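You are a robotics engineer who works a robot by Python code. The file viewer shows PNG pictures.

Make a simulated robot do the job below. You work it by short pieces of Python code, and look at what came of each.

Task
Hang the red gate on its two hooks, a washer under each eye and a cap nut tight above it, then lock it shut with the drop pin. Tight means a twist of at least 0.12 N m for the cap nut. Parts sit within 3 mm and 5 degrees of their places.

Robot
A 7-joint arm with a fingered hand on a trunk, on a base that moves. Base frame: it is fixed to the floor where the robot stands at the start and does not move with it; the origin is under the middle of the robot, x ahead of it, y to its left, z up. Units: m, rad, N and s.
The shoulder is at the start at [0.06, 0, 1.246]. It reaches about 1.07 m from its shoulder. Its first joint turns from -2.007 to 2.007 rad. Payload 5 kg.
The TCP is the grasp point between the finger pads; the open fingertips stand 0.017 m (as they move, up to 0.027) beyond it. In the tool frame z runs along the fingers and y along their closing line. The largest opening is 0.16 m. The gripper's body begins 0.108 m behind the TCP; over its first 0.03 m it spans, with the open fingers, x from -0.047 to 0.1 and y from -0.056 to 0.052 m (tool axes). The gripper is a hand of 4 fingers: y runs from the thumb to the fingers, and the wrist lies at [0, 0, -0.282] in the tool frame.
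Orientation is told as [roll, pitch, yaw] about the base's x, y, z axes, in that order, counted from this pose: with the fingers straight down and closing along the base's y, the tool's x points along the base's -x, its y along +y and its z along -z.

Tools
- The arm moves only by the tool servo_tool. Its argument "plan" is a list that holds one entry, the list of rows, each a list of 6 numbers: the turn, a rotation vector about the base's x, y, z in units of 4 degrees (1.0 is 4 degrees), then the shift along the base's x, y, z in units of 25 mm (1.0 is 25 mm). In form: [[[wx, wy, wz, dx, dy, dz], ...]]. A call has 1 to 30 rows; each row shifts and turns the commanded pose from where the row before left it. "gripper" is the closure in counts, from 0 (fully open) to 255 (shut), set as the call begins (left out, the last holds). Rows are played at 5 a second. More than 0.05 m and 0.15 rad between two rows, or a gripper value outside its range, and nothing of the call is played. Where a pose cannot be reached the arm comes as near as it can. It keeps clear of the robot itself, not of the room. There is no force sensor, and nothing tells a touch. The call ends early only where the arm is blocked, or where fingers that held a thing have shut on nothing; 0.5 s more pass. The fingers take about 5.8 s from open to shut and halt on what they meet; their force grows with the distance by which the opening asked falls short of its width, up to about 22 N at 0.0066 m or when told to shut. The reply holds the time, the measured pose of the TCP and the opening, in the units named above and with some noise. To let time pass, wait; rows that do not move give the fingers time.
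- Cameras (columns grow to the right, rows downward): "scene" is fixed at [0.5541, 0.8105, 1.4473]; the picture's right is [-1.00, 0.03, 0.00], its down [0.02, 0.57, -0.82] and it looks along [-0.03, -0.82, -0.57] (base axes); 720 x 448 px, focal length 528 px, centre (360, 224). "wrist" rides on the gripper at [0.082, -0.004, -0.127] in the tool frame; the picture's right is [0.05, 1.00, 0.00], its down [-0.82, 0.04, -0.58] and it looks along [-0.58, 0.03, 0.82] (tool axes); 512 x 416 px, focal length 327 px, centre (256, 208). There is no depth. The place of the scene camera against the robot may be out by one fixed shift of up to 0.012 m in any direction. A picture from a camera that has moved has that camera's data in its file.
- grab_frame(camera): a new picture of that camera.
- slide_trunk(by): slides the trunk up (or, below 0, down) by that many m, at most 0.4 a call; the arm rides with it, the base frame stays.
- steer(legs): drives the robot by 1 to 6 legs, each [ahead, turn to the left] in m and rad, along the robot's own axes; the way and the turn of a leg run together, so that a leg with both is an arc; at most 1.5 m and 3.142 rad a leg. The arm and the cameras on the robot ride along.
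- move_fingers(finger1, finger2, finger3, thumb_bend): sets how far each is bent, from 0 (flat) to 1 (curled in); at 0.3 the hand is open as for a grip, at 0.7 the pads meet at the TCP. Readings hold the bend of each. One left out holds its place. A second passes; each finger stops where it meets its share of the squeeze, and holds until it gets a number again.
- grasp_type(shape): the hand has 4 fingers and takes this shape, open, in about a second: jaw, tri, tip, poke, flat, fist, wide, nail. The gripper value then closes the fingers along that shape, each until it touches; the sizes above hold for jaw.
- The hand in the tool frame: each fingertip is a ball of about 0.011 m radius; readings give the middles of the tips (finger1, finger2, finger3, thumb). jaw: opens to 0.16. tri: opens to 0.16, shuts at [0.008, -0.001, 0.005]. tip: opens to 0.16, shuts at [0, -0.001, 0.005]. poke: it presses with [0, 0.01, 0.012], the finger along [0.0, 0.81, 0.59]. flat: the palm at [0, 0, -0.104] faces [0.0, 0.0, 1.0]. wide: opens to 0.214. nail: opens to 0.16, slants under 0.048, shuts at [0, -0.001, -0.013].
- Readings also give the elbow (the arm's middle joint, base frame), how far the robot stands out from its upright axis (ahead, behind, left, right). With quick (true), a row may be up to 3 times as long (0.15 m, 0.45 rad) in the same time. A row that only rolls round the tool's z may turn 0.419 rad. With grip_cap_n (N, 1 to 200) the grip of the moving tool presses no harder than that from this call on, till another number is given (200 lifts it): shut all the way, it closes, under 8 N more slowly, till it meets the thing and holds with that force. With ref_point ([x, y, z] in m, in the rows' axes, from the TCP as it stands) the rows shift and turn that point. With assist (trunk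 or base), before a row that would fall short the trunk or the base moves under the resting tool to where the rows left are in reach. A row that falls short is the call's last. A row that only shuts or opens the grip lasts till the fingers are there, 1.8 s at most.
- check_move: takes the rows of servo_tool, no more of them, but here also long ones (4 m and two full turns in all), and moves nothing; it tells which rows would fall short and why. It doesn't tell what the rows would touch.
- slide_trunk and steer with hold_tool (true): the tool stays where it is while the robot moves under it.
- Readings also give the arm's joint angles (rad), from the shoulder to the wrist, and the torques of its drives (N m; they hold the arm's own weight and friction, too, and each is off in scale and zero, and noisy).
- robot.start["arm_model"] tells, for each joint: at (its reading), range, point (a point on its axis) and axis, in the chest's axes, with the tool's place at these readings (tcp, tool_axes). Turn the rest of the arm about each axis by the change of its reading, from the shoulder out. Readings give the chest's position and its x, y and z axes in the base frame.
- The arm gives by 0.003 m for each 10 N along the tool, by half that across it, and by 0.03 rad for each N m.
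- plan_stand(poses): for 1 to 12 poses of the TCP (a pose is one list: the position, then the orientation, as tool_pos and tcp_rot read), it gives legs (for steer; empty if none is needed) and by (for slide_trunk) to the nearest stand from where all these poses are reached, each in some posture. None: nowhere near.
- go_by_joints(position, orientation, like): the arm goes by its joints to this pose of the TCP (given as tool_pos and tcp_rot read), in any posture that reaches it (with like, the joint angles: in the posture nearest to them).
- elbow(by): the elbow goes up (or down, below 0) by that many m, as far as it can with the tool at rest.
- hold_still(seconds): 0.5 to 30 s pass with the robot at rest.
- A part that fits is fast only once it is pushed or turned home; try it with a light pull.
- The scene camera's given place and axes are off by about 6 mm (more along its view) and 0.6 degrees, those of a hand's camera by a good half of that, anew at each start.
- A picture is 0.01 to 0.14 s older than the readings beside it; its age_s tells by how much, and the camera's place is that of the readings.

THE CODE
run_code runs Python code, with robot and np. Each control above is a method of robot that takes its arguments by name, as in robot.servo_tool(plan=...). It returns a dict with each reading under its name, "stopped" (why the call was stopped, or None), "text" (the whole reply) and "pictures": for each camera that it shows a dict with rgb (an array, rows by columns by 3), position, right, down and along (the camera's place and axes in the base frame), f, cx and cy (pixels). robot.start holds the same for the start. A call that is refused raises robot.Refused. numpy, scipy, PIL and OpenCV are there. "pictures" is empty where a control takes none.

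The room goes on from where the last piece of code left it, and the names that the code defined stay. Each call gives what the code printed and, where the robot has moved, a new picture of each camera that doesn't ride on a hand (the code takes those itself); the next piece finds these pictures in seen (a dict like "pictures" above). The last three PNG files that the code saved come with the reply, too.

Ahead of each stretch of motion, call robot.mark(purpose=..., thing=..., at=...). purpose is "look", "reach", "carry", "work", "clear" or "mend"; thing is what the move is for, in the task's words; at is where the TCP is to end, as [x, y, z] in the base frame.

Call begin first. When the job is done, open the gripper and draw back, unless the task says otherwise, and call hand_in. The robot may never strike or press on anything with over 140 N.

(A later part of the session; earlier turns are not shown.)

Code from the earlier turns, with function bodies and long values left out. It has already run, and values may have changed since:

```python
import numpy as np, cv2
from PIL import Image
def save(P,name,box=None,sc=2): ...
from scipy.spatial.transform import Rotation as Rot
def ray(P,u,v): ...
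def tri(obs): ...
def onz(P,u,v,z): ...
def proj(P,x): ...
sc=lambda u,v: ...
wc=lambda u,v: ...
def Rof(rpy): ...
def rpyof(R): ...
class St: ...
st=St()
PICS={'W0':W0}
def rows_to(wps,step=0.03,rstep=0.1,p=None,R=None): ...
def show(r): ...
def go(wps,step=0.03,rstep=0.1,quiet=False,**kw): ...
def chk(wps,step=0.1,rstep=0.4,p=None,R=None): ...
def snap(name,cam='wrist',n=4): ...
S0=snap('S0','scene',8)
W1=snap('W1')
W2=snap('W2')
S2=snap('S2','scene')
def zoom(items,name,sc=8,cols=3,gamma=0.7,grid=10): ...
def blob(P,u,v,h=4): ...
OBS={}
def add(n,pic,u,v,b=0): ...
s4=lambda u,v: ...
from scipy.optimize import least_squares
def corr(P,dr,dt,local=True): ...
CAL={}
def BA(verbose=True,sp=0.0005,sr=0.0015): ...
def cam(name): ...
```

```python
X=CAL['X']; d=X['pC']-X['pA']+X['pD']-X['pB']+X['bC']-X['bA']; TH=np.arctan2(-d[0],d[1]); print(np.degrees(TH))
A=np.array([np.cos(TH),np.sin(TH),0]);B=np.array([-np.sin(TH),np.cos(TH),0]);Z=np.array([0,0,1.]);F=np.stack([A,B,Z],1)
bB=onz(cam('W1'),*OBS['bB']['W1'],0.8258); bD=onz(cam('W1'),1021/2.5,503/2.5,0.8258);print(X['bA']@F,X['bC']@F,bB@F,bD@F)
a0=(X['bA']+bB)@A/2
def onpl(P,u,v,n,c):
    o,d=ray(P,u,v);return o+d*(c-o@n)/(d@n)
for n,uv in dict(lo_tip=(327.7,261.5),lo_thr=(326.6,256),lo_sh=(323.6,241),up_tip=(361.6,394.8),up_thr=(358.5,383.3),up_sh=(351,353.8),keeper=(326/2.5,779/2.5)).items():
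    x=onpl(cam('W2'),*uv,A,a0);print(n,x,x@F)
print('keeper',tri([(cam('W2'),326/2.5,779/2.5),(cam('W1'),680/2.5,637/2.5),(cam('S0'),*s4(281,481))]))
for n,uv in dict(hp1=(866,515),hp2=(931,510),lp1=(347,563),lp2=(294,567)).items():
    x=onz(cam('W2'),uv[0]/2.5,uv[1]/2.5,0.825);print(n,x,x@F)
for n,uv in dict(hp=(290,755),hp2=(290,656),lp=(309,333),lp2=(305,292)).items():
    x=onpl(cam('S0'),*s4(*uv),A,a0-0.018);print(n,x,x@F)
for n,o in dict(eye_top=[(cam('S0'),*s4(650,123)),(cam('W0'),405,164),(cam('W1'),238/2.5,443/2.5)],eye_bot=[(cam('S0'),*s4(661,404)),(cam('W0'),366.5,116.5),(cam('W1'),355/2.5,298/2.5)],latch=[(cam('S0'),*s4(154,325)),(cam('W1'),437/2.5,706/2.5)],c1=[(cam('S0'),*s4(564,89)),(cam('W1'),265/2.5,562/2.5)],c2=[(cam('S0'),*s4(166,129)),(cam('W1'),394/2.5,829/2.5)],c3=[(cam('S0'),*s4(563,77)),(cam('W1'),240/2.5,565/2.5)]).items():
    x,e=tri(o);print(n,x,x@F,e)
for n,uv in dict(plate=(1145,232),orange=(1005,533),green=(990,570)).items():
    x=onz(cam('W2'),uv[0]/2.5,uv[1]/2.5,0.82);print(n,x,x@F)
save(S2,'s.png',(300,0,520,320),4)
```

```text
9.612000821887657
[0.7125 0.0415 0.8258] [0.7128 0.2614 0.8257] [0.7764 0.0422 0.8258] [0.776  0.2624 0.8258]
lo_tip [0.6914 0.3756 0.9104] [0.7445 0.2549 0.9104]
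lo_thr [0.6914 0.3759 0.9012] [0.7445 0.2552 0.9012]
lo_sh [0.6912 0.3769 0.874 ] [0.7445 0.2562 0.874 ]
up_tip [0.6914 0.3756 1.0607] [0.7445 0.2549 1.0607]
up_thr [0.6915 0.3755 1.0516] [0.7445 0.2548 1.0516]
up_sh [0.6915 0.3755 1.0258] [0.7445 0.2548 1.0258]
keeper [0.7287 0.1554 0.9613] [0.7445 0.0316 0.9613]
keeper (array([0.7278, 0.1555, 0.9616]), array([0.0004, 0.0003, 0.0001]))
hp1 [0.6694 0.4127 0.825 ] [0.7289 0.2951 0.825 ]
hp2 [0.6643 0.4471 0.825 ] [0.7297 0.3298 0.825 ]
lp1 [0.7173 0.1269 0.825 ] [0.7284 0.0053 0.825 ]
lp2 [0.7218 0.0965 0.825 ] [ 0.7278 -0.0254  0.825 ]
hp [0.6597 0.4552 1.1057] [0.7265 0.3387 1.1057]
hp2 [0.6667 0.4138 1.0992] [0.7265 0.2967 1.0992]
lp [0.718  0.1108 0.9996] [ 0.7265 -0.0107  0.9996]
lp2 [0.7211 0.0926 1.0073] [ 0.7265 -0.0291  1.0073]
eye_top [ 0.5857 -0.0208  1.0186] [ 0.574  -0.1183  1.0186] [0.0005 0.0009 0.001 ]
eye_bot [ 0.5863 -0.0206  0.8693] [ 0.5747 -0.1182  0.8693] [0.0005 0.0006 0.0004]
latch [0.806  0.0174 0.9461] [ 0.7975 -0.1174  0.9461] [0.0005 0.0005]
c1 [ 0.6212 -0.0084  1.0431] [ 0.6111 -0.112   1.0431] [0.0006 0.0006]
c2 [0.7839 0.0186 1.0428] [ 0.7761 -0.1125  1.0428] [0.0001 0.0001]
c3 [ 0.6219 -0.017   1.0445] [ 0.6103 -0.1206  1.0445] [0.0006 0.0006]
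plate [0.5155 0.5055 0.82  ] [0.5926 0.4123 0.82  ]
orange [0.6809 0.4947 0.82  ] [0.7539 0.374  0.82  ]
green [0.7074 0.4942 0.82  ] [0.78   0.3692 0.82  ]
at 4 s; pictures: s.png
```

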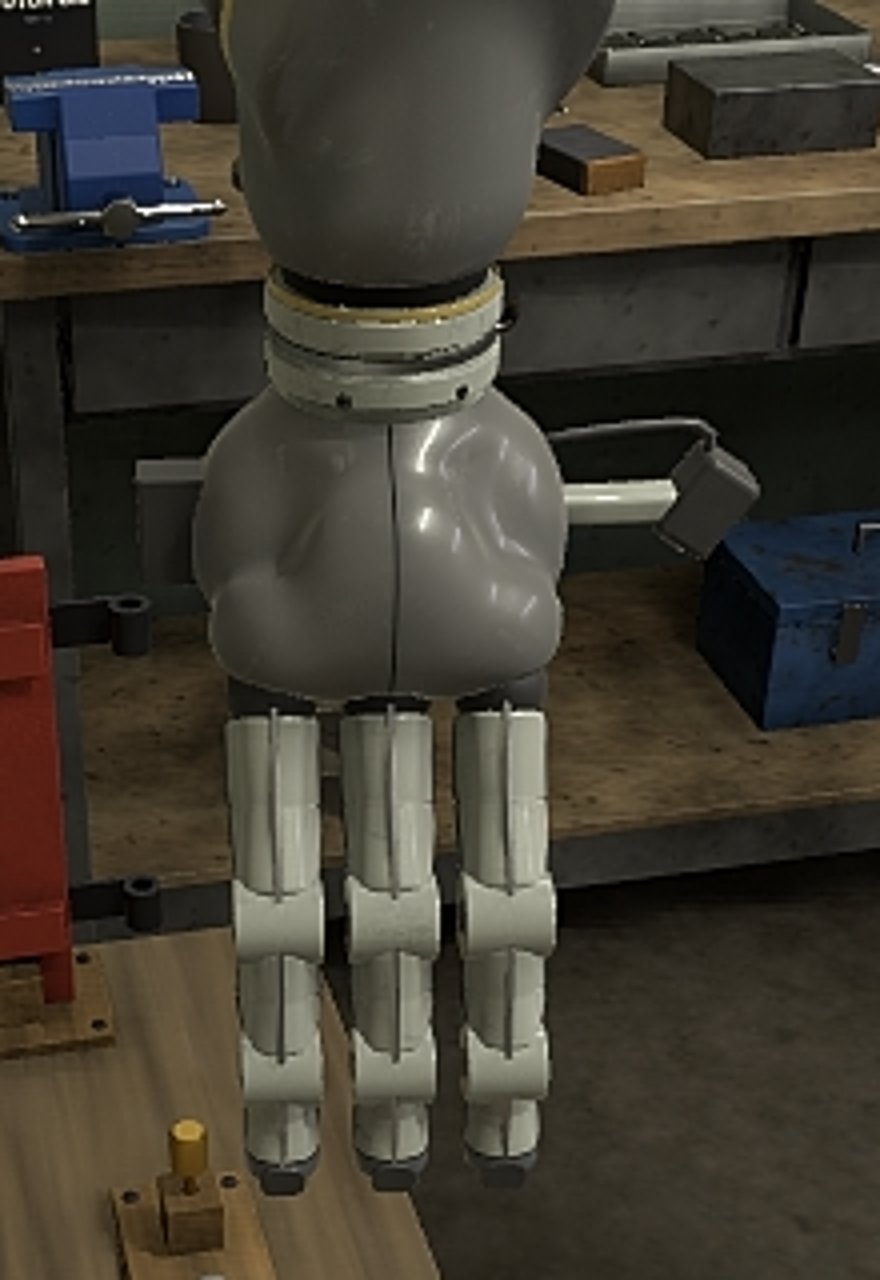

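```python
robot.mark(purpose='reach',thing='washer',at=[0.535,0.346,0.83])
r=robot.grasp_type(shape='tip'); st.last=r; print(r['text'])
W3=snap('W3'); S3=snap('S3','scene'); save(W3,'w.png',None,2); save(S3,'s.png',(300,0,520,320),4)
```

```text
t: 4.9
tool_pos: [0.5046, 0.2796, 1.0602]
tcp_rot: [-0.001, 0.0, 0.001]
grip_width: 0.1598
shape: tip
bend: [0.03, 0.3, 0.03, 0.25]
fingertips: [[0.03, 0.1222, -0.0131], [0.0004, 0.0904, 0.0055], [-0.0297, 0.1222, -0.0124], [-0.0007, -0.093, 0.0039]]
joint angles: [-0.445, 0.464, 0.143, 1.843, -0.346, 0.979, -1.201]
joint torques: [-0.48, -22.61, 1.38, -9.74, 0.08, -0.02, -0.24]
elbow: [0.2439, 0.0945, 1.5756]
trunk travel left (down, up): [-0.855, 0.135]
robot x, y, heading: [0.0027, -0.0006, -0.0]
stands out: [0.566, 0.302, 0.417, 0.345]
chest position: [0.0012, 0.0005, 1.2451]
chest axes: [[1.0, 0.0, 0.0], [0.0, 1.0, -0.0001], [0.0, 0.0001, 1.0]]
at 5 s; pictures: scene, w.png, s.png
```

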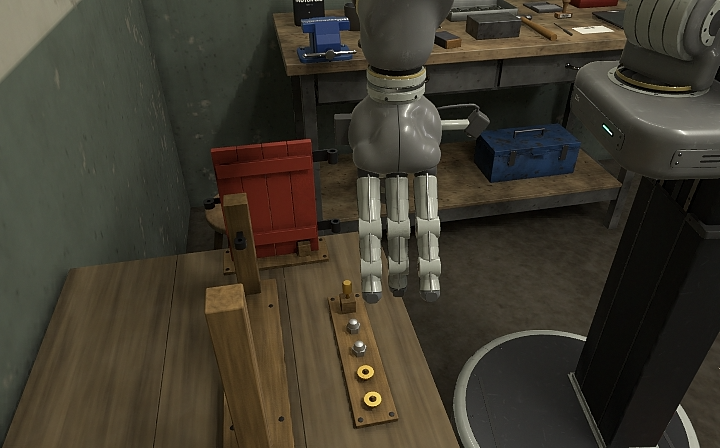

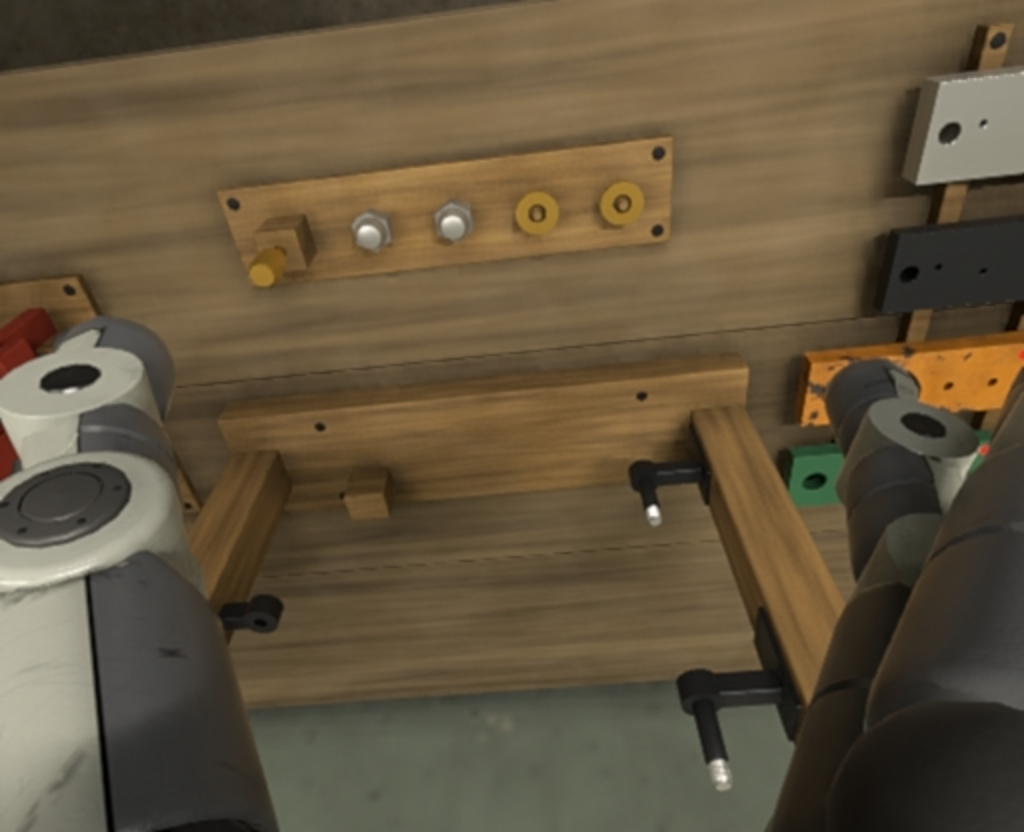

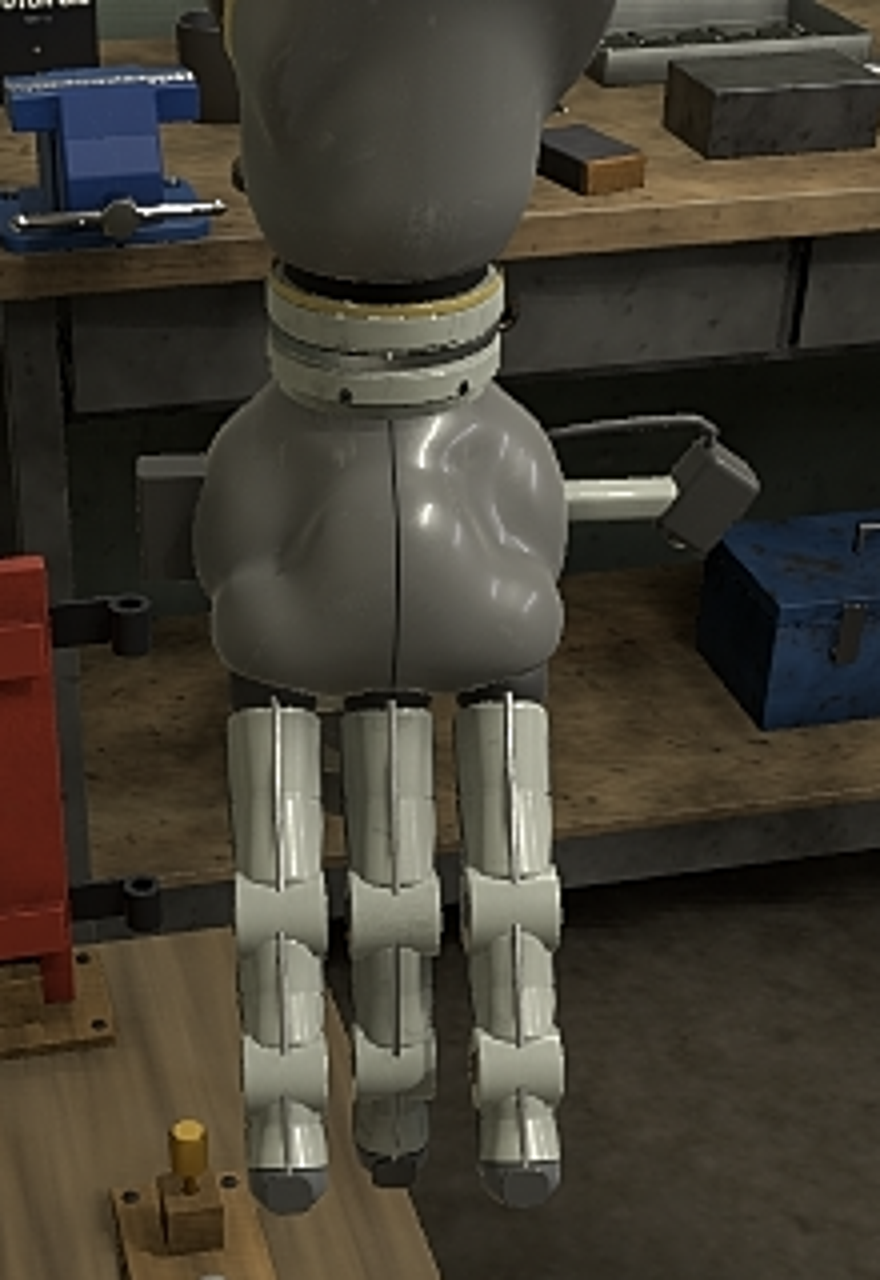

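```python
def Rh(al,ph,up=False):
    al,ph=np.radians(al),np.radians(ph); r=np.cos(al)*A+np.sin(al)*B
    z=-(r*np.sin(ph)+Z*np.cos(ph)); x=(r*np.cos(ph)-Z*np.sin(ph))*(-1 if up else 1)
    return np.stack([x,np.cross(z,x),z],1)
Fx=lambda a,b,z:F@np.array([a,b,z])
AM=robot.start['arm_model']; QA=np.array(AM['at']);QR=np.array(AM['range'])
def fk(q,chest=np.array([0.001,0.0004,1.2451]),hd=0):
    R=Rot.from_euler('z',hd).as_matrix();t=np.array(chest,float);pts=[];axs=[]
    for i in range(7):
        p=np.array(AM['point'][i]);a=np.array(AM['axis'][i]);a=a/np.linalg.norm(a)
        pts.append(R@p+t);axs.append(R@a)
        Ri=Rot.from_rotvec(a*(q[i]-QA[i])).as_matrix(); t=t+R@(p-Ri@p); R=R@Ri
    return R@np.array(AM['tcp'])+t,R@np.array(AM['tool_axes']).T,np.array(pts),np.array(axs)
print(fk(st.last['joint angles'])[0],st.last['tool_pos'])
H=Fx(0.7445,0.255,0)
for up,ph in((False,40),(True,50)):
    print('=== camera up',up)
    a1=200 if not up else 240
    w=[(X['w1']+[0,0,0.05],Rh(a1,ph,up)),(X['w1'],None),(H+[0,0,.93]-0.04*B,Rh(270,ph,up)),(H+[0,0,.91],None)]
    chk(w)
    for al in(225,255,285,300,315):
        print(al,end=' ');chk(w+[(H+[0,0,.91],Rh(al,ph,up))])
```

```text
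[0.5066 0.2808 1.059 ] [0.5046, 0.2796, 1.0602]
=== camera up False
every row is in reach
fingertips at the last pose, as now bent (base frame): [[0.577, 0.326, 0.9], [0.603, 0.365, 0.905], [0.569, 0.371, 0.938], [0.783, 0.394, 0.907]]
225 every row is in reach
fingertips at the last pose, as now bent (base frame): [[0.575, 0.422, 0.9], [0.621, 0.431, 0.905], [0.601, 0.459, 0.938], [0.769, 0.324, 0.907]]
255 every row is in reach
fingertips at the last pose, as now bent (base frame): [[0.568, 0.357, 0.9], [0.603, 0.389, 0.905], [0.572, 0.403, 0.938], [0.785, 0.37, 0.907]]
285 every row is in reach
fingertips at the last pose, as now bent (base frame): [[0.594, 0.298, 0.9], [0.609, 0.342, 0.905], [0.575, 0.339, 0.938], [0.776, 0.417, 0.907]]
300 would fall short: row 11 (row 11: the arm is stretched; short by 0.001 m and 0.052 rad; the last pose is in reach with the trunk moved by -0.1 m; with assist the robot looks for a place from which the rows are in reach)
fingertips at the last pose, as now bent (base frame): [[0.618, 0.275, 0.9], [0.62, 0.322, 0.905], [0.588, 0.31, 0.938], [0.762, 0.437, 0.907]]
315 would fall short: row 11 (row 11: the arm is stretched; short by 0.001 m and 0.314 rad; no clear posture reaches the last pose from here; it does with the base 0.2 m ahead and 0.0 to the left; it does with the tool turned by [0.332, -0.227, -0.332] rad about the base axes; with assist the robot looks for a place from which the rows are in reach)
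fingertips at the last pose, as now bent (base frame): [[0.646, 0.259, 0.9], [0.637, 0.305, 0.905], [0.609, 0.286, 0.938], [0.744, 0.453, 0.907]]
=== camera up True
every row is in reach
fingertips at the last pose, as now bent (base frame): [[0.811, 0.406, 0.94], [0.781, 0.396, 0.906], [0.818, 0.368, 0.894], [0.6, 0.364, 0.907]]
225 every row is in reach
fingertips at the last pose, as now bent (base frame): [[0.798, 0.314, 0.94], [0.769, 0.328, 0.906], [0.775, 0.282, 0.894], [0.618, 0.433, 0.907]]
255 every row is in reach
fingertips at the last pose, as now bent (base frame): [[0.815, 0.375, 0.94], [0.783, 0.372, 0.906], [0.811, 0.336, 0.894], [0.6, 0.388, 0.907]]
285 every row is in reach
fingertips at the last pose, as now bent (base frame): [[0.799, 0.436, 0.94], [0.772, 0.418, 0.906], [0.815, 0.401, 0.894], [0.607, 0.34, 0.907]]
300 would fall short: row 12 (row 12: the arm is stretched; short by 0.002 m and 0.14 rad; no clear posture reaches the last pose from here; it does with the base 0.1 m ahead and 0.0 to the left; it does with the tool turned by [0.209, -0.262, -0.401] rad about the base axes; with assist the robot looks for a place from which the rows are in reach)
fingertips at the last pose, as now bent (base frame): [[0.78, 0.462, 0.94], [0.759, 0.437, 0.906], [0.805, 0.432, 0.894], [0.619, 0.319, 0.907]]
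315 would fall short: row 12 (row 12: the arm is stretched; short by 0.002 m and 0.401 rad; no clear posture reaches the last pose from here; it does with the base 0.2 m ahead and 0.0 to the left; it does with the tool turned by [-0.017, -0.436, -0.279] rad about the base axes; with assist the robot looks for a place from which the rows are in reach)
fingertips at the last pose, as now bent (base frame): [[0.755, 0.481, 0.94], [0.741, 0.452, 0.906], [0.786, 0.459, 0.894], [0.636, 0.302, 0.907]]
at 5 s; pictures: scene
```

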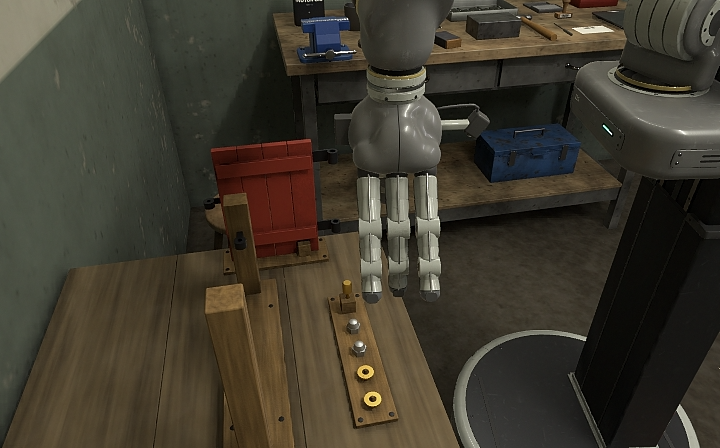

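```python
cnt=lambda w:int(round(255*(1-w/0.16)))
Rp=Rh(225,40); w1=CAL['X']['w1']
r=go([(w1-0.04*Rp[:,2]+[0,0,0.025],Rp)],rstep=0.06,gripper=cnt(0.04)); print(r['bend'],r['fingertips'])
W4=snap('W4'); S4=snap('S4','scene'); save(W4,'w.png',None,2.5); save(S4,'s.png',(280,180,560,448),4)
```

```text
t 9.2 stopped None pos [0.5206, 0.325, 0.8748] err mm [ 0.7081  0.0799 -0.3372] rot [0.003, -0.692, 0.952] rerr deg [-0.21  0.31  0.04] w 0.04
  q [-0.37, 0.834, 0.094, 2.192, -0.36, -0.648, -1.403] tau [-0.4, -23.66, 2.19, -3.5, -0.28, -1.08, -0.06] chest [0.0015, 0.0004, 1.2453]
[0.01, 0.6, 0.01, 0.6] [[0.03, 0.1251, -0.0151], [-0.0003, 0.0292, 0.0061], [-0.0295, 0.1245, -0.015], [0.0002, -0.0318, 0.0038]]
at 9 s; pictures: scene, w.png, s.png
```

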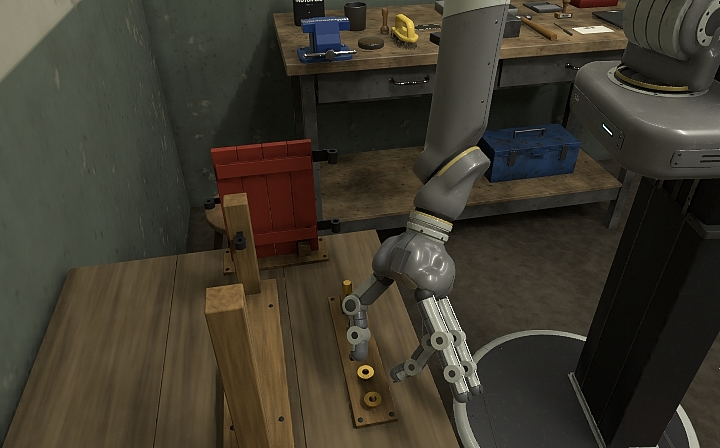

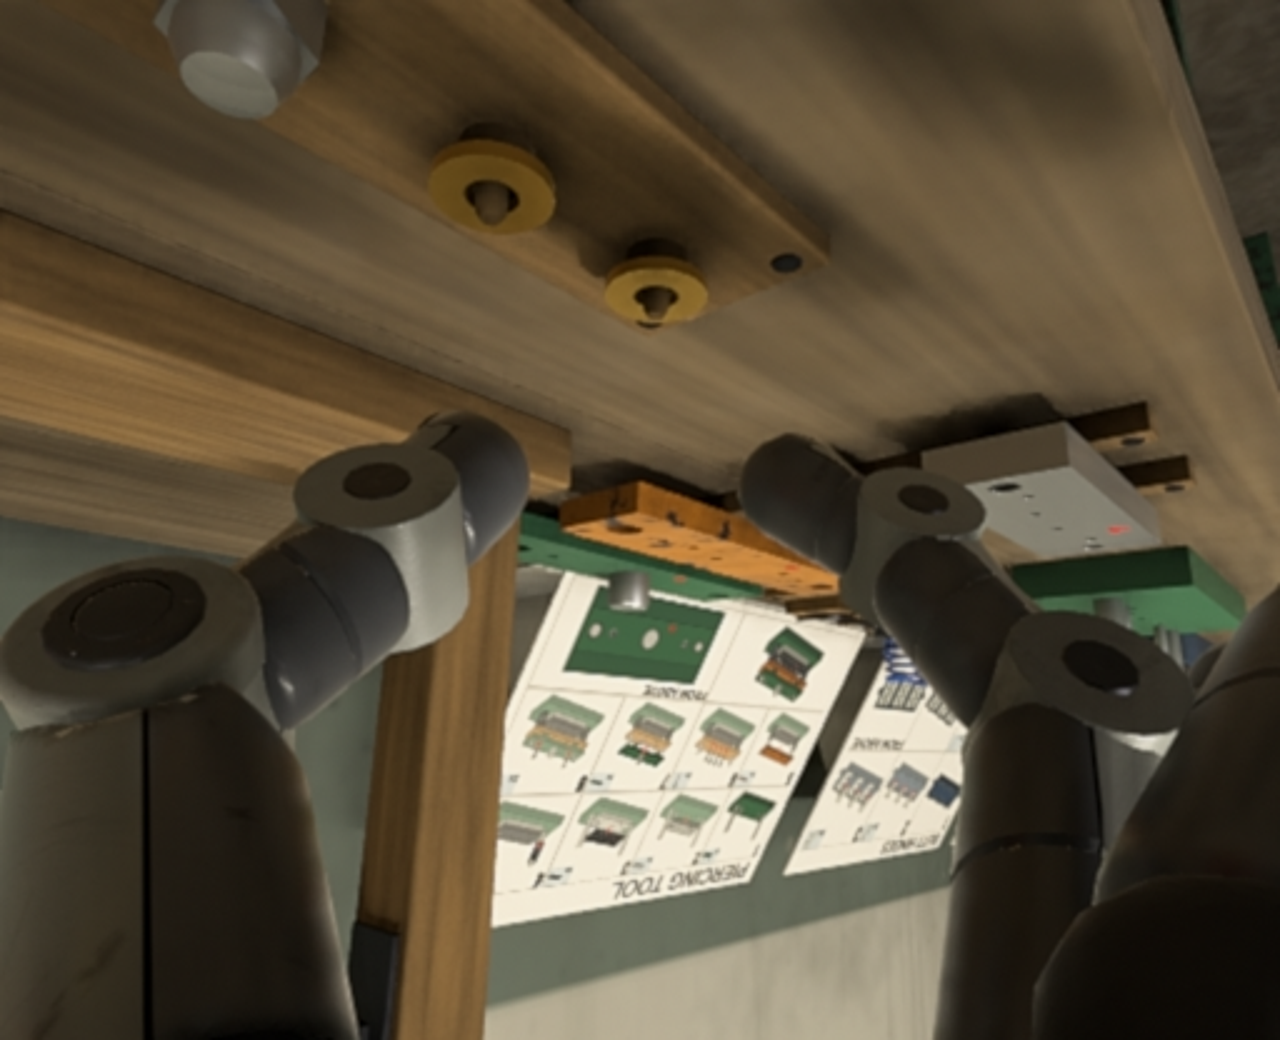

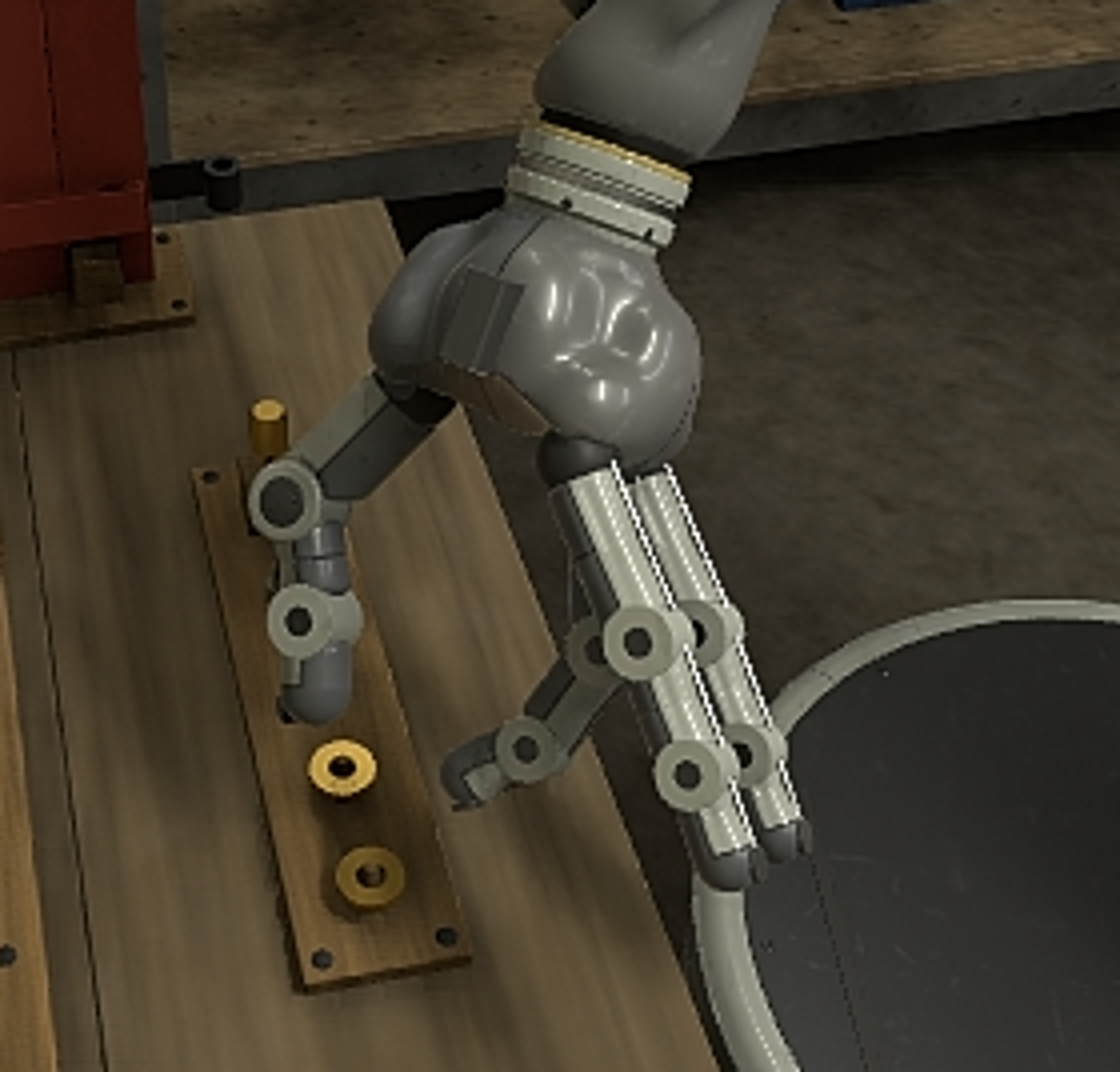

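```python
def circ(c,r,n=40,ax=Z):
    e1=np.cross(ax,[0.3,1,0.01]);e1/=np.linalg.norm(e1);e2=np.cross(ax,e1);t=np.linspace(0,2*np.pi,n,endpoint=False)
    return np.asarray(c)+r*(np.outer(np.cos(t),e1)+np.outer(np.sin(t),e2))
def ball(P,c,r,n=40):
    d=c-P['position'];return circ(c,r,n,d/np.linalg.norm(d))
def tips(r): return np.array(r['tool_pos'])+np.array(r['fingertips'])@Rof(r['tcp_rot']).T
for n in ('W0','W1','W2','W3','W4'):
    P=PICS[n];R=Rof(P['r']['tcp_rot']);print(n,R.T@(P['position']-P['r']['tool_pos']),R.T@P['along'],R.T@P['right'],'| cmd',P['cmd'][1].T@(P['position']-P['cmd'][0]),P['cmd'][1].T@P['along'])
X=CAL['X'];c=cam('W4');T=tips(W4['r'])
ov=[circ(X[k],0.0125) for k in('w1','w2')]+[circ(X[k],0.005,20) for k in('w1','w2')]+[X['pC'],X['pD'],X['n1']]+[ball(c,T[i],0.011) for i in(1,3)]
zoom([(c,(275,112),(50,30),ov),(c,(197,72),(50,30),ov),(c,(98,30),(50,30),ov)],'z.png',10,1,0.6)
zoom([(c,(255,195),(100,45),ov)],'z2.png',6,1,0.6)
```

```text
W0 [ 0.081  -0.0039 -0.1276] [-0.5763  0.0317  0.8166] [ 0.0527  0.9986 -0.0015] | cmd [ 0.0817 -0.0042 -0.1276] [-0.5771  0.0309  0.8161]
W1 [ 0.0819 -0.0029 -0.1289] [-0.5761  0.0315  0.8168] [ 0.0515  0.9986 -0.0023] | cmd [ 0.0796 -0.0012 -0.1286] [-0.5761  0.0277  0.8169]
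W2 [ 0.081  -0.0042 -0.1279] [-0.5776  0.0314  0.8156] [ 0.0527  0.9987 -0.0012] | cmd [ 0.0814 -0.0037 -0.1279] [-0.576   0.0276  0.8169]
W3 [ 0.0804 -0.0024 -0.1276] [-0.5764  0.0295  0.8166] [ 0.0497  0.9987 -0.0011] | cmd [ 0.0808 -0.0028 -0.1278] [-0.5764  0.0293  0.8166]
W4 [ 0.0809 -0.0052 -0.1273] [-0.5774  0.0306  0.816 ] [ 0.051   0.9987 -0.0015] | cmd [ 0.0799 -0.0059 -0.1272] [-0.5724  0.032   0.8194]
at 9 s; pictures: z.png, z2.png
```

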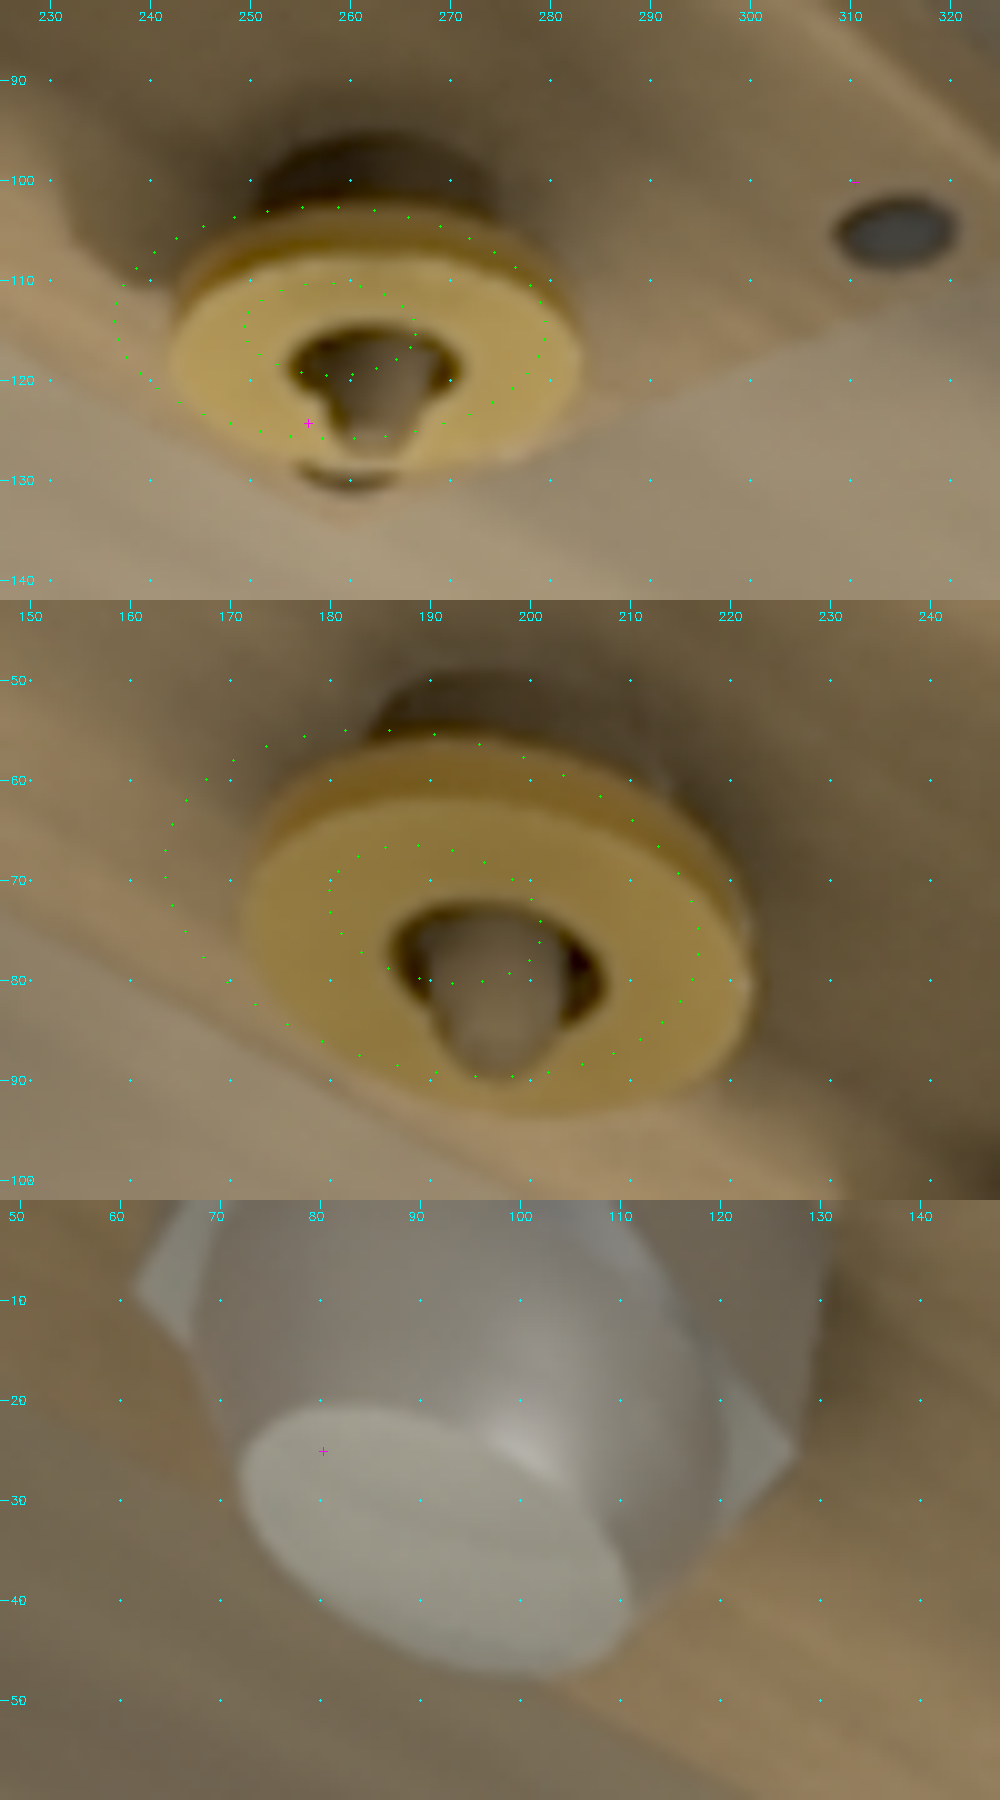

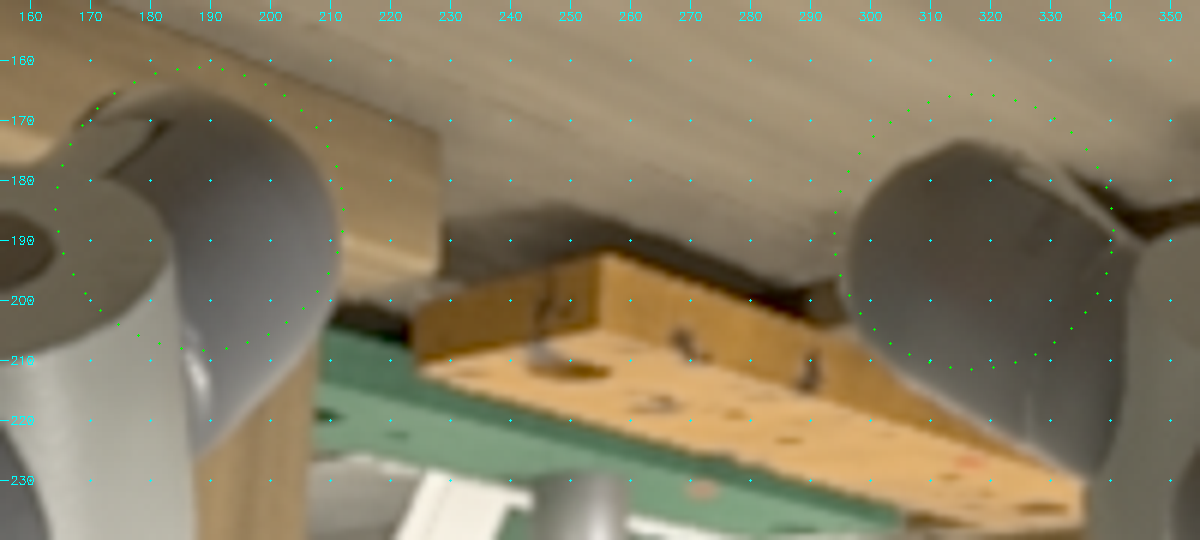

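```python
add('w1','W4',262.6,118.8);add('w2','W4',196.9,78.6);add('n1','W4',91.5,34.4);add('pC','W4',314.5,105.2)
def autoscrews(pic,names,h=4):
    for n in names:
        uv=proj(cam(pic),CAL['X'][n]); add(n,pic,*uv,h); print(n,np.array(OBS[n][pic])-uv)
autoscrews('W3',['pA','pC','pD','bA','bC','gB'],5)
for n in('gB','gC'): print(n,{p:(proj(cam(p),CAL['X'][n])-uv).round(2) for p,uv in OBS[n].items()})
OBS['gB'].pop('S0');OBS['gC'].pop('S0')
BA(sp=0.0003,sr=0.001)
X=CAL['X'];c=cam('W4');T=tips(W4['r'])
ov=[circ(X[k],0.012) for k in('w1','w2')]+[circ(X[k]-0.003*Z,0.012) for k in('w1','w2')]+[circ(X[k],0.005,20) for k in('w1','w2')]+[X['pC'],X['pD'],X['n1']]+[ball(c,T[i],0.011) for i in(1,3)]
zoom([(c,(275,112),(50,30),ov),(c,(197,72),(50,30),ov)],'z.png',10,1,0.6)
zoom([(c,(255,195),(100,45),ov),(cam('S4'),(400,365),(100,45),[ball(cam('S4'),t,0.011,20) for t in T])],'z2.png',6,1,0.6)
```

```text
pA [ 0.6657 -0.2214]
pC [0.5952 0.0273]
pD [0.5248 0.0217]
bA [ 0.5721 -0.2756]
bC [ 0.2767 -0.191 ]
gB [ 0.4993 -0.3397]
gB {'S0': array([ 0.05, -1.95]), 'W1': array([ 0.09, -0.09]), 'W2': array([0.05, 0.1 ]), 'W3': array([-0.5 ,  0.34])}
gC {'S0': array([ 0.01, -2.25]), 'W1': array([ 0.12, -0.  ]), 'W2': array([ 0.06, -0.  ])}
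cost 15.318157959873496 n 71 scene [-0.0067 -0.0037  0.0106 -0.0046 -0.0014 -0.0005] wrist [ 0.0012  0.001   0.0005  0.001  -0.0015 -0.0047] sd [0.0029 0.002  0.0019 0.0022 0.0025 0.002 ]
W0 [-0.0002  0.0002  0.0003  0.      0.0001 -0.    ]
W1 [ 0.0004 -0.0014 -0.0016 -0.0002 -0.0001  0.0001]
W2 [ 0.      0.0013  0.0012  0.0004 -0.     -0.    ]
W3 [-0.     -0.     -0.0001 -0.     -0.      0.    ]
W4 [-0.0001 -0.0001 -0.0001 -0.0001  0.0001 -0.0001]
pA [0.5467 0.1227 0.8088] [0.0014 0.0023 0.0029] maxres 0.2
pB [0.5908 0.1306 0.8086] [0.0014 0.0022 0.0029] maxres 0.78
pC [0.5062 0.3646 0.8088] [0.0012 0.0022 0.0029] maxres 0.18
pD [0.5498 0.3719 0.8087] [0.0013 0.0022 0.0029] maxres 0.08
bA [0.6929 0.1596 0.8261] [0.0015 0.0023 0.003 ] maxres 0.15
bC [0.6565 0.3775 0.826 ] [0.0013 0.0022 0.003 ] maxres 0.14
gA [ 0.6154 -0.0436  0.8097] [0.0016 0.0023 0.0031] maxres 0.08
gB [0.6062 0.0098 0.8096] [0.0015 0.0023 0.0031] maxres 0.08
gC [0.7882 0.0405 0.8096] [0.0019 0.0024 0.0031] maxres 0.09
gD [ 0.7967 -0.013   0.8096] [0.0018 0.0024 0.0031] maxres 0.04
w1 [0.5315 0.3465 0.8197] [0.0012 0.0022 0.0029] maxres 0.4
w2 [0.5395 0.2989 0.8197] [0.0013 0.0022 0.0029] maxres 0.46
pin [0.5636 0.1538 0.8673] [0.0013 0.0022 0.0029] maxres 0.24
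n1 [0.5475 0.2511 0.828 ] [0.0013 0.0022 0.0029] maxres 0.31
n2 [0.5552 0.2036 0.8279] [0.0013 0.0022 0.003 ] maxres 0.19
at 9 s; pictures: z.png, z2.png
```

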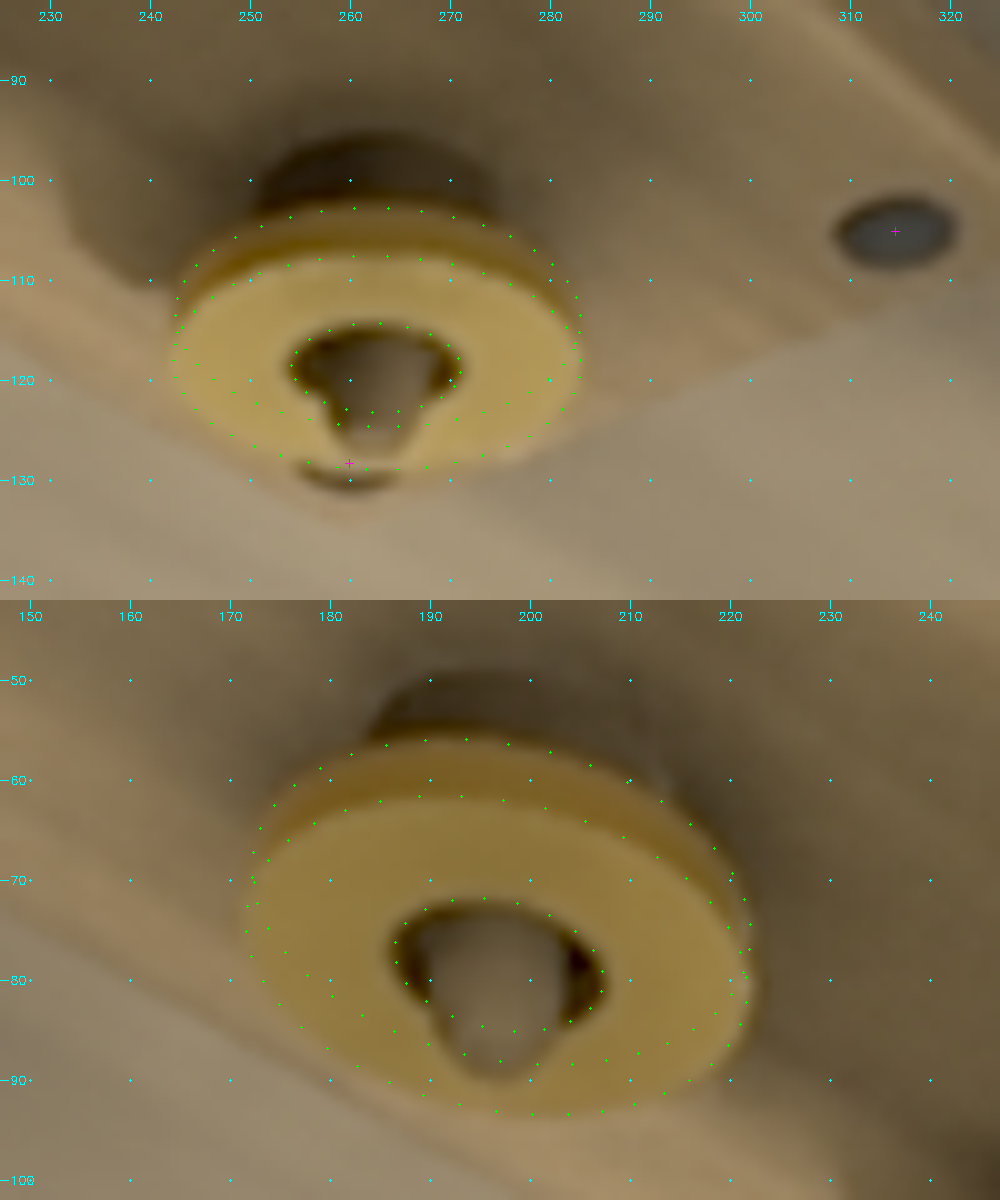

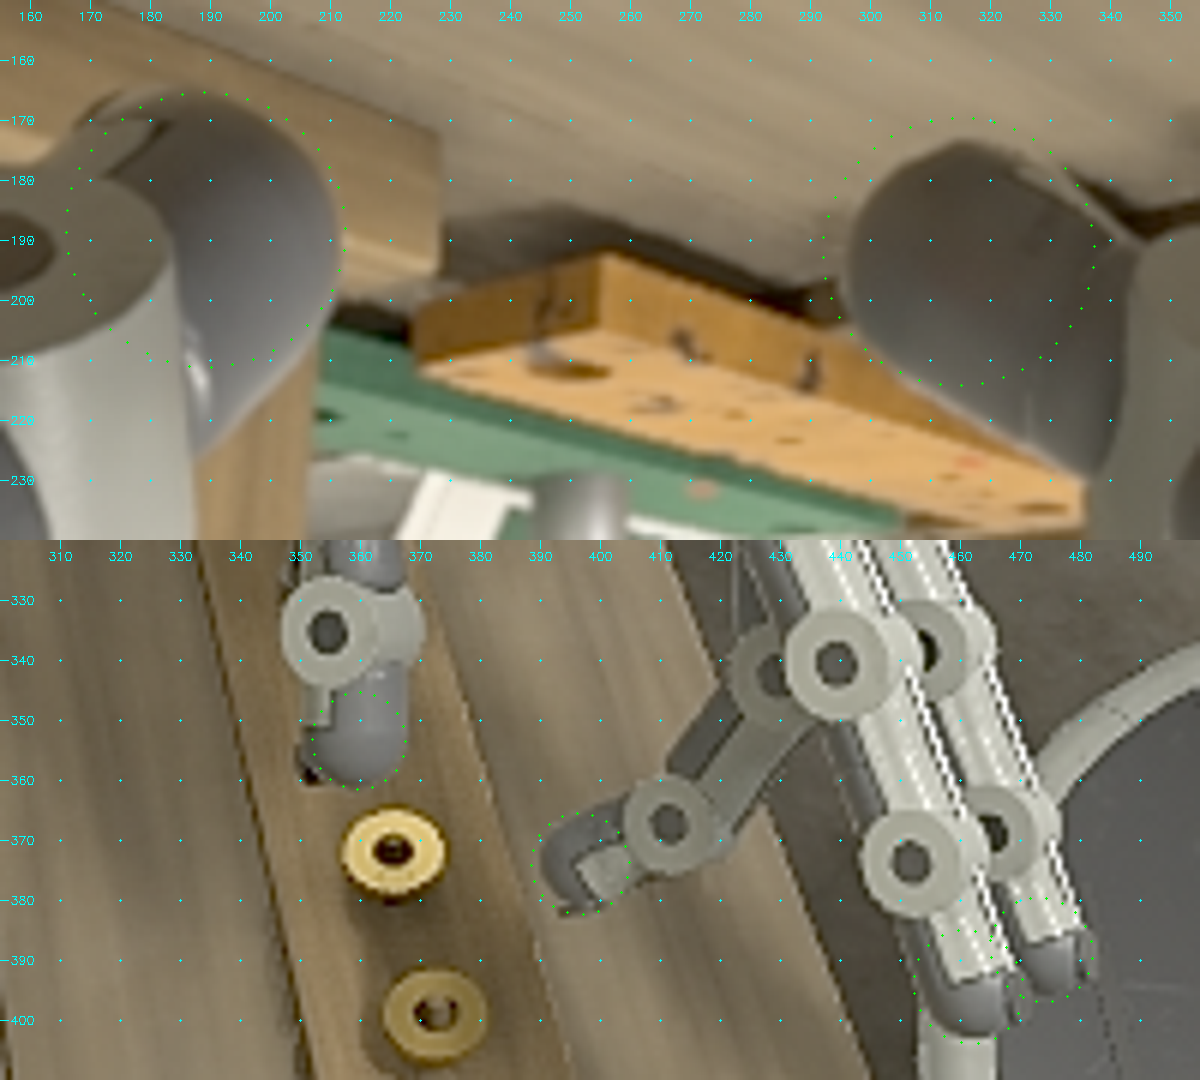

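```python
import time
for i in range(3):
    p=robot.grab_frame(camera='wrist')['pictures']['wrist']; print(p['position'],p['along'],p['right'],p['age_s'],blob(p,314.5,105.2,9)); time.sleep(0.3)
print(W4['position'],W4['along'],W4['right'],blob(W4,314.5,105.2,9))
def Cm(P):
    C=np.stack([P['right'],P['down'],P['along']],1); U,_,V=np.linalg.svd(C);return U@V
def mount():
    Ps=[P for n,P in PICS.items() if n[0]=='W']
    Rm=Rot.from_matrix([Rof(P['r']['tcp_rot']).T@Cm(P) for P in Ps]).mean().as_matrix()
    ts=np.array([(Cm(P)@Rm.T).T@(P['position']-P['r']['tool_pos']) for P in Ps])
    CAL['Rm'],CAL['tm']=Rm,ts.mean(0); return ts
print(mount())
def toolpose(P):
    R=Cm(P)@CAL['Rm'].T; return P['position']-R@CAL['tm'],R
def extra(c,Xd,x):
    p,R=toolpose(W4); cc=corr(W4,x[6:9],x[9:12])
    T=p+np.array([[0,0.0295,0.006],[0,-0.0318,0.004]])@R.T
    return [((proj(cc,T)-[[316,194.3],[188.3,188.5]])/1.0).ravel()]
CAL['extra']=extra
BA(sp=0.0003,sr=0.001)
```

```text
[0.4419 0.2049 0.9212] [ 0.5329  0.8054 -0.2598] [-0.8379  0.545  -0.0291] 0.049 (np.float64(314.6708346197386), np.float64(105.25455387465267))
[0.4419 0.2049 0.9212] [ 0.5329  0.8054 -0.2598] [-0.8379  0.545  -0.0291] 0.049 (np.float64(314.6773870465168), np.float64(105.24515913643445))
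[0.4419 0.2049 0.9212] [ 0.5329  0.8054 -0.2598] [-0.8379  0.545  -0.0291] 0.049 (np.float64(314.664570230608), np.float64(105.2482180293501))
[0.4419 0.2049 0.9212] [ 0.5329  0.8054 -0.2598] [-0.8379  0.545  -0.0291] (np.float64(314.6736328125), np.float64(105.24690290178572))
[[ 0.081  -0.0038 -0.1275]
 [ 0.082  -0.0028 -0.1288]
 [ 0.0808 -0.0041 -0.128 ]
 [ 0.0805 -0.0027 -0.1276]
 [ 0.0808 -0.0052 -0.1274]]
cost 19.033227908263186 n 75 scene [-0.007  -0.0044  0.0114 -0.0045 -0.002   0.0001] wrist [-0.0011  0.0017  0.0005 -0.0001 -0.0023 -0.0046] sd [0.0025 0.0021 0.0018 0.0006 0.0008 0.0009]
W0 [-0.0001  0.0001  0.0003  0.      0.     -0.    ]
W1 [ 0.0004 -0.0014 -0.0014 -0.0002 -0.0001  0.0001]
W2 [-0.0002  0.0014  0.0013  0.0005  0.      0.    ]
W3 [-0.0003  0.     -0.      0.      0.0001  0.    ]
W4 [ 0.0001  0.0001 -0.0001 -0.      0.     -0.0002]
pA [0.5473 0.122  0.8086] [0.0009 0.0008 0.0008] maxres 0.18
pB [0.5913 0.1299 0.8085] [0.0009 0.0008 0.0008] maxres 0.78
pC [0.5068 0.3639 0.8086] [0.0006 0.0007 0.0008] maxres 0.24
pD [0.5503 0.3712 0.8086] [0.0007 0.0007 0.0008] maxres 0.08
bA [0.6935 0.1589 0.8261] [0.001  0.0009 0.001 ] maxres 0.16
bC [0.657  0.3768 0.8261] [0.0008 0.0009 0.0009] maxres 0.14
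gA [ 0.616  -0.0444  0.8097] [0.0012 0.001  0.0011] maxres 0.07
gB [0.6067 0.0092 0.8097] [0.0011 0.001  0.0012] maxres 0.08
gC [0.789  0.0397 0.8097] [0.0016 0.0012 0.0012] maxres 0.06
gD [ 0.7974 -0.0137  0.8097] [0.0014 0.0012 0.0012] maxres 0.01
w1 [0.532  0.3458 0.8196] [0.0006 0.0007 0.0008] maxres 0.43
w2 [0.54   0.2982 0.8195] [0.0007 0.0007 0.0008] maxres 0.46
pin [0.5641 0.1531 0.8671] [0.0007 0.0008 0.0009] maxres 0.24
n1 [0.5479 0.2505 0.8278] [0.0007 0.0006 0.0008] maxres 0.38
n2 [0.5557 0.2029 0.8278] [0.0008 0.0007 0.0011] maxres 0.19
at 9 s; pictures: none, as the robot has not moved
```

```python
PIN=np.array([0,-0.0003,0.005])
X=CAL['X']; tgt=X['w1']+[0,0,0.0008]-Rp@PIN
r=go([(tgt+[0,0,0.012]-0.004*Rp[:,2],None,0.015),(tgt,None,0.006)],gripper=cnt(0.033),grip_cap_n=5); print(r['fingertips'])
W5=snap('W5'); c=cam('W5'); p,R=toolpose(W5); print('pinch',p+R@PIN,'w1',X['w1'])
T=p+np.array(r['fingertips'])@R.T
ov=[circ(X['w1'],0.012),circ(X['w1']-0.003*Z,0.012),X['pC'],p+R@PIN,T[1],T[3]]
zoom([(c,(255,190),(100,45),ov),(cam(snap('S5','scene') and 'S5'),(400,395),(100,45))],'z.png',6,1,0.6)
```

```text
t 10.8 stopped None pos [0.5305, 0.3423, 0.8264] err mm [ 0.5595 -1.0174  2.1873] rot [-0.008, -0.701, 0.961] rerr deg [-0.07 -0.38  0.15] w 0.0329
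  q [-0.421, 0.977, 0.073, 2.086, -0.284, -0.698, -1.429] tau [-1.09, -22.5, 1.29, -2.2, -0.09, -0.67, -0.04] chest [0.0008, 0.0004, 1.2454]
[[0.0308, 0.1216, -0.0125], [-0.0001, 0.027, 0.0066], [-0.0303, 0.123, -0.0122], [0.0003, -0.0276, 0.0041]]
pinch [0.5344 0.3452 0.8221] w1 [0.532  0.3458 0.8196]
at 11 s; pictures: scene, z.png
```

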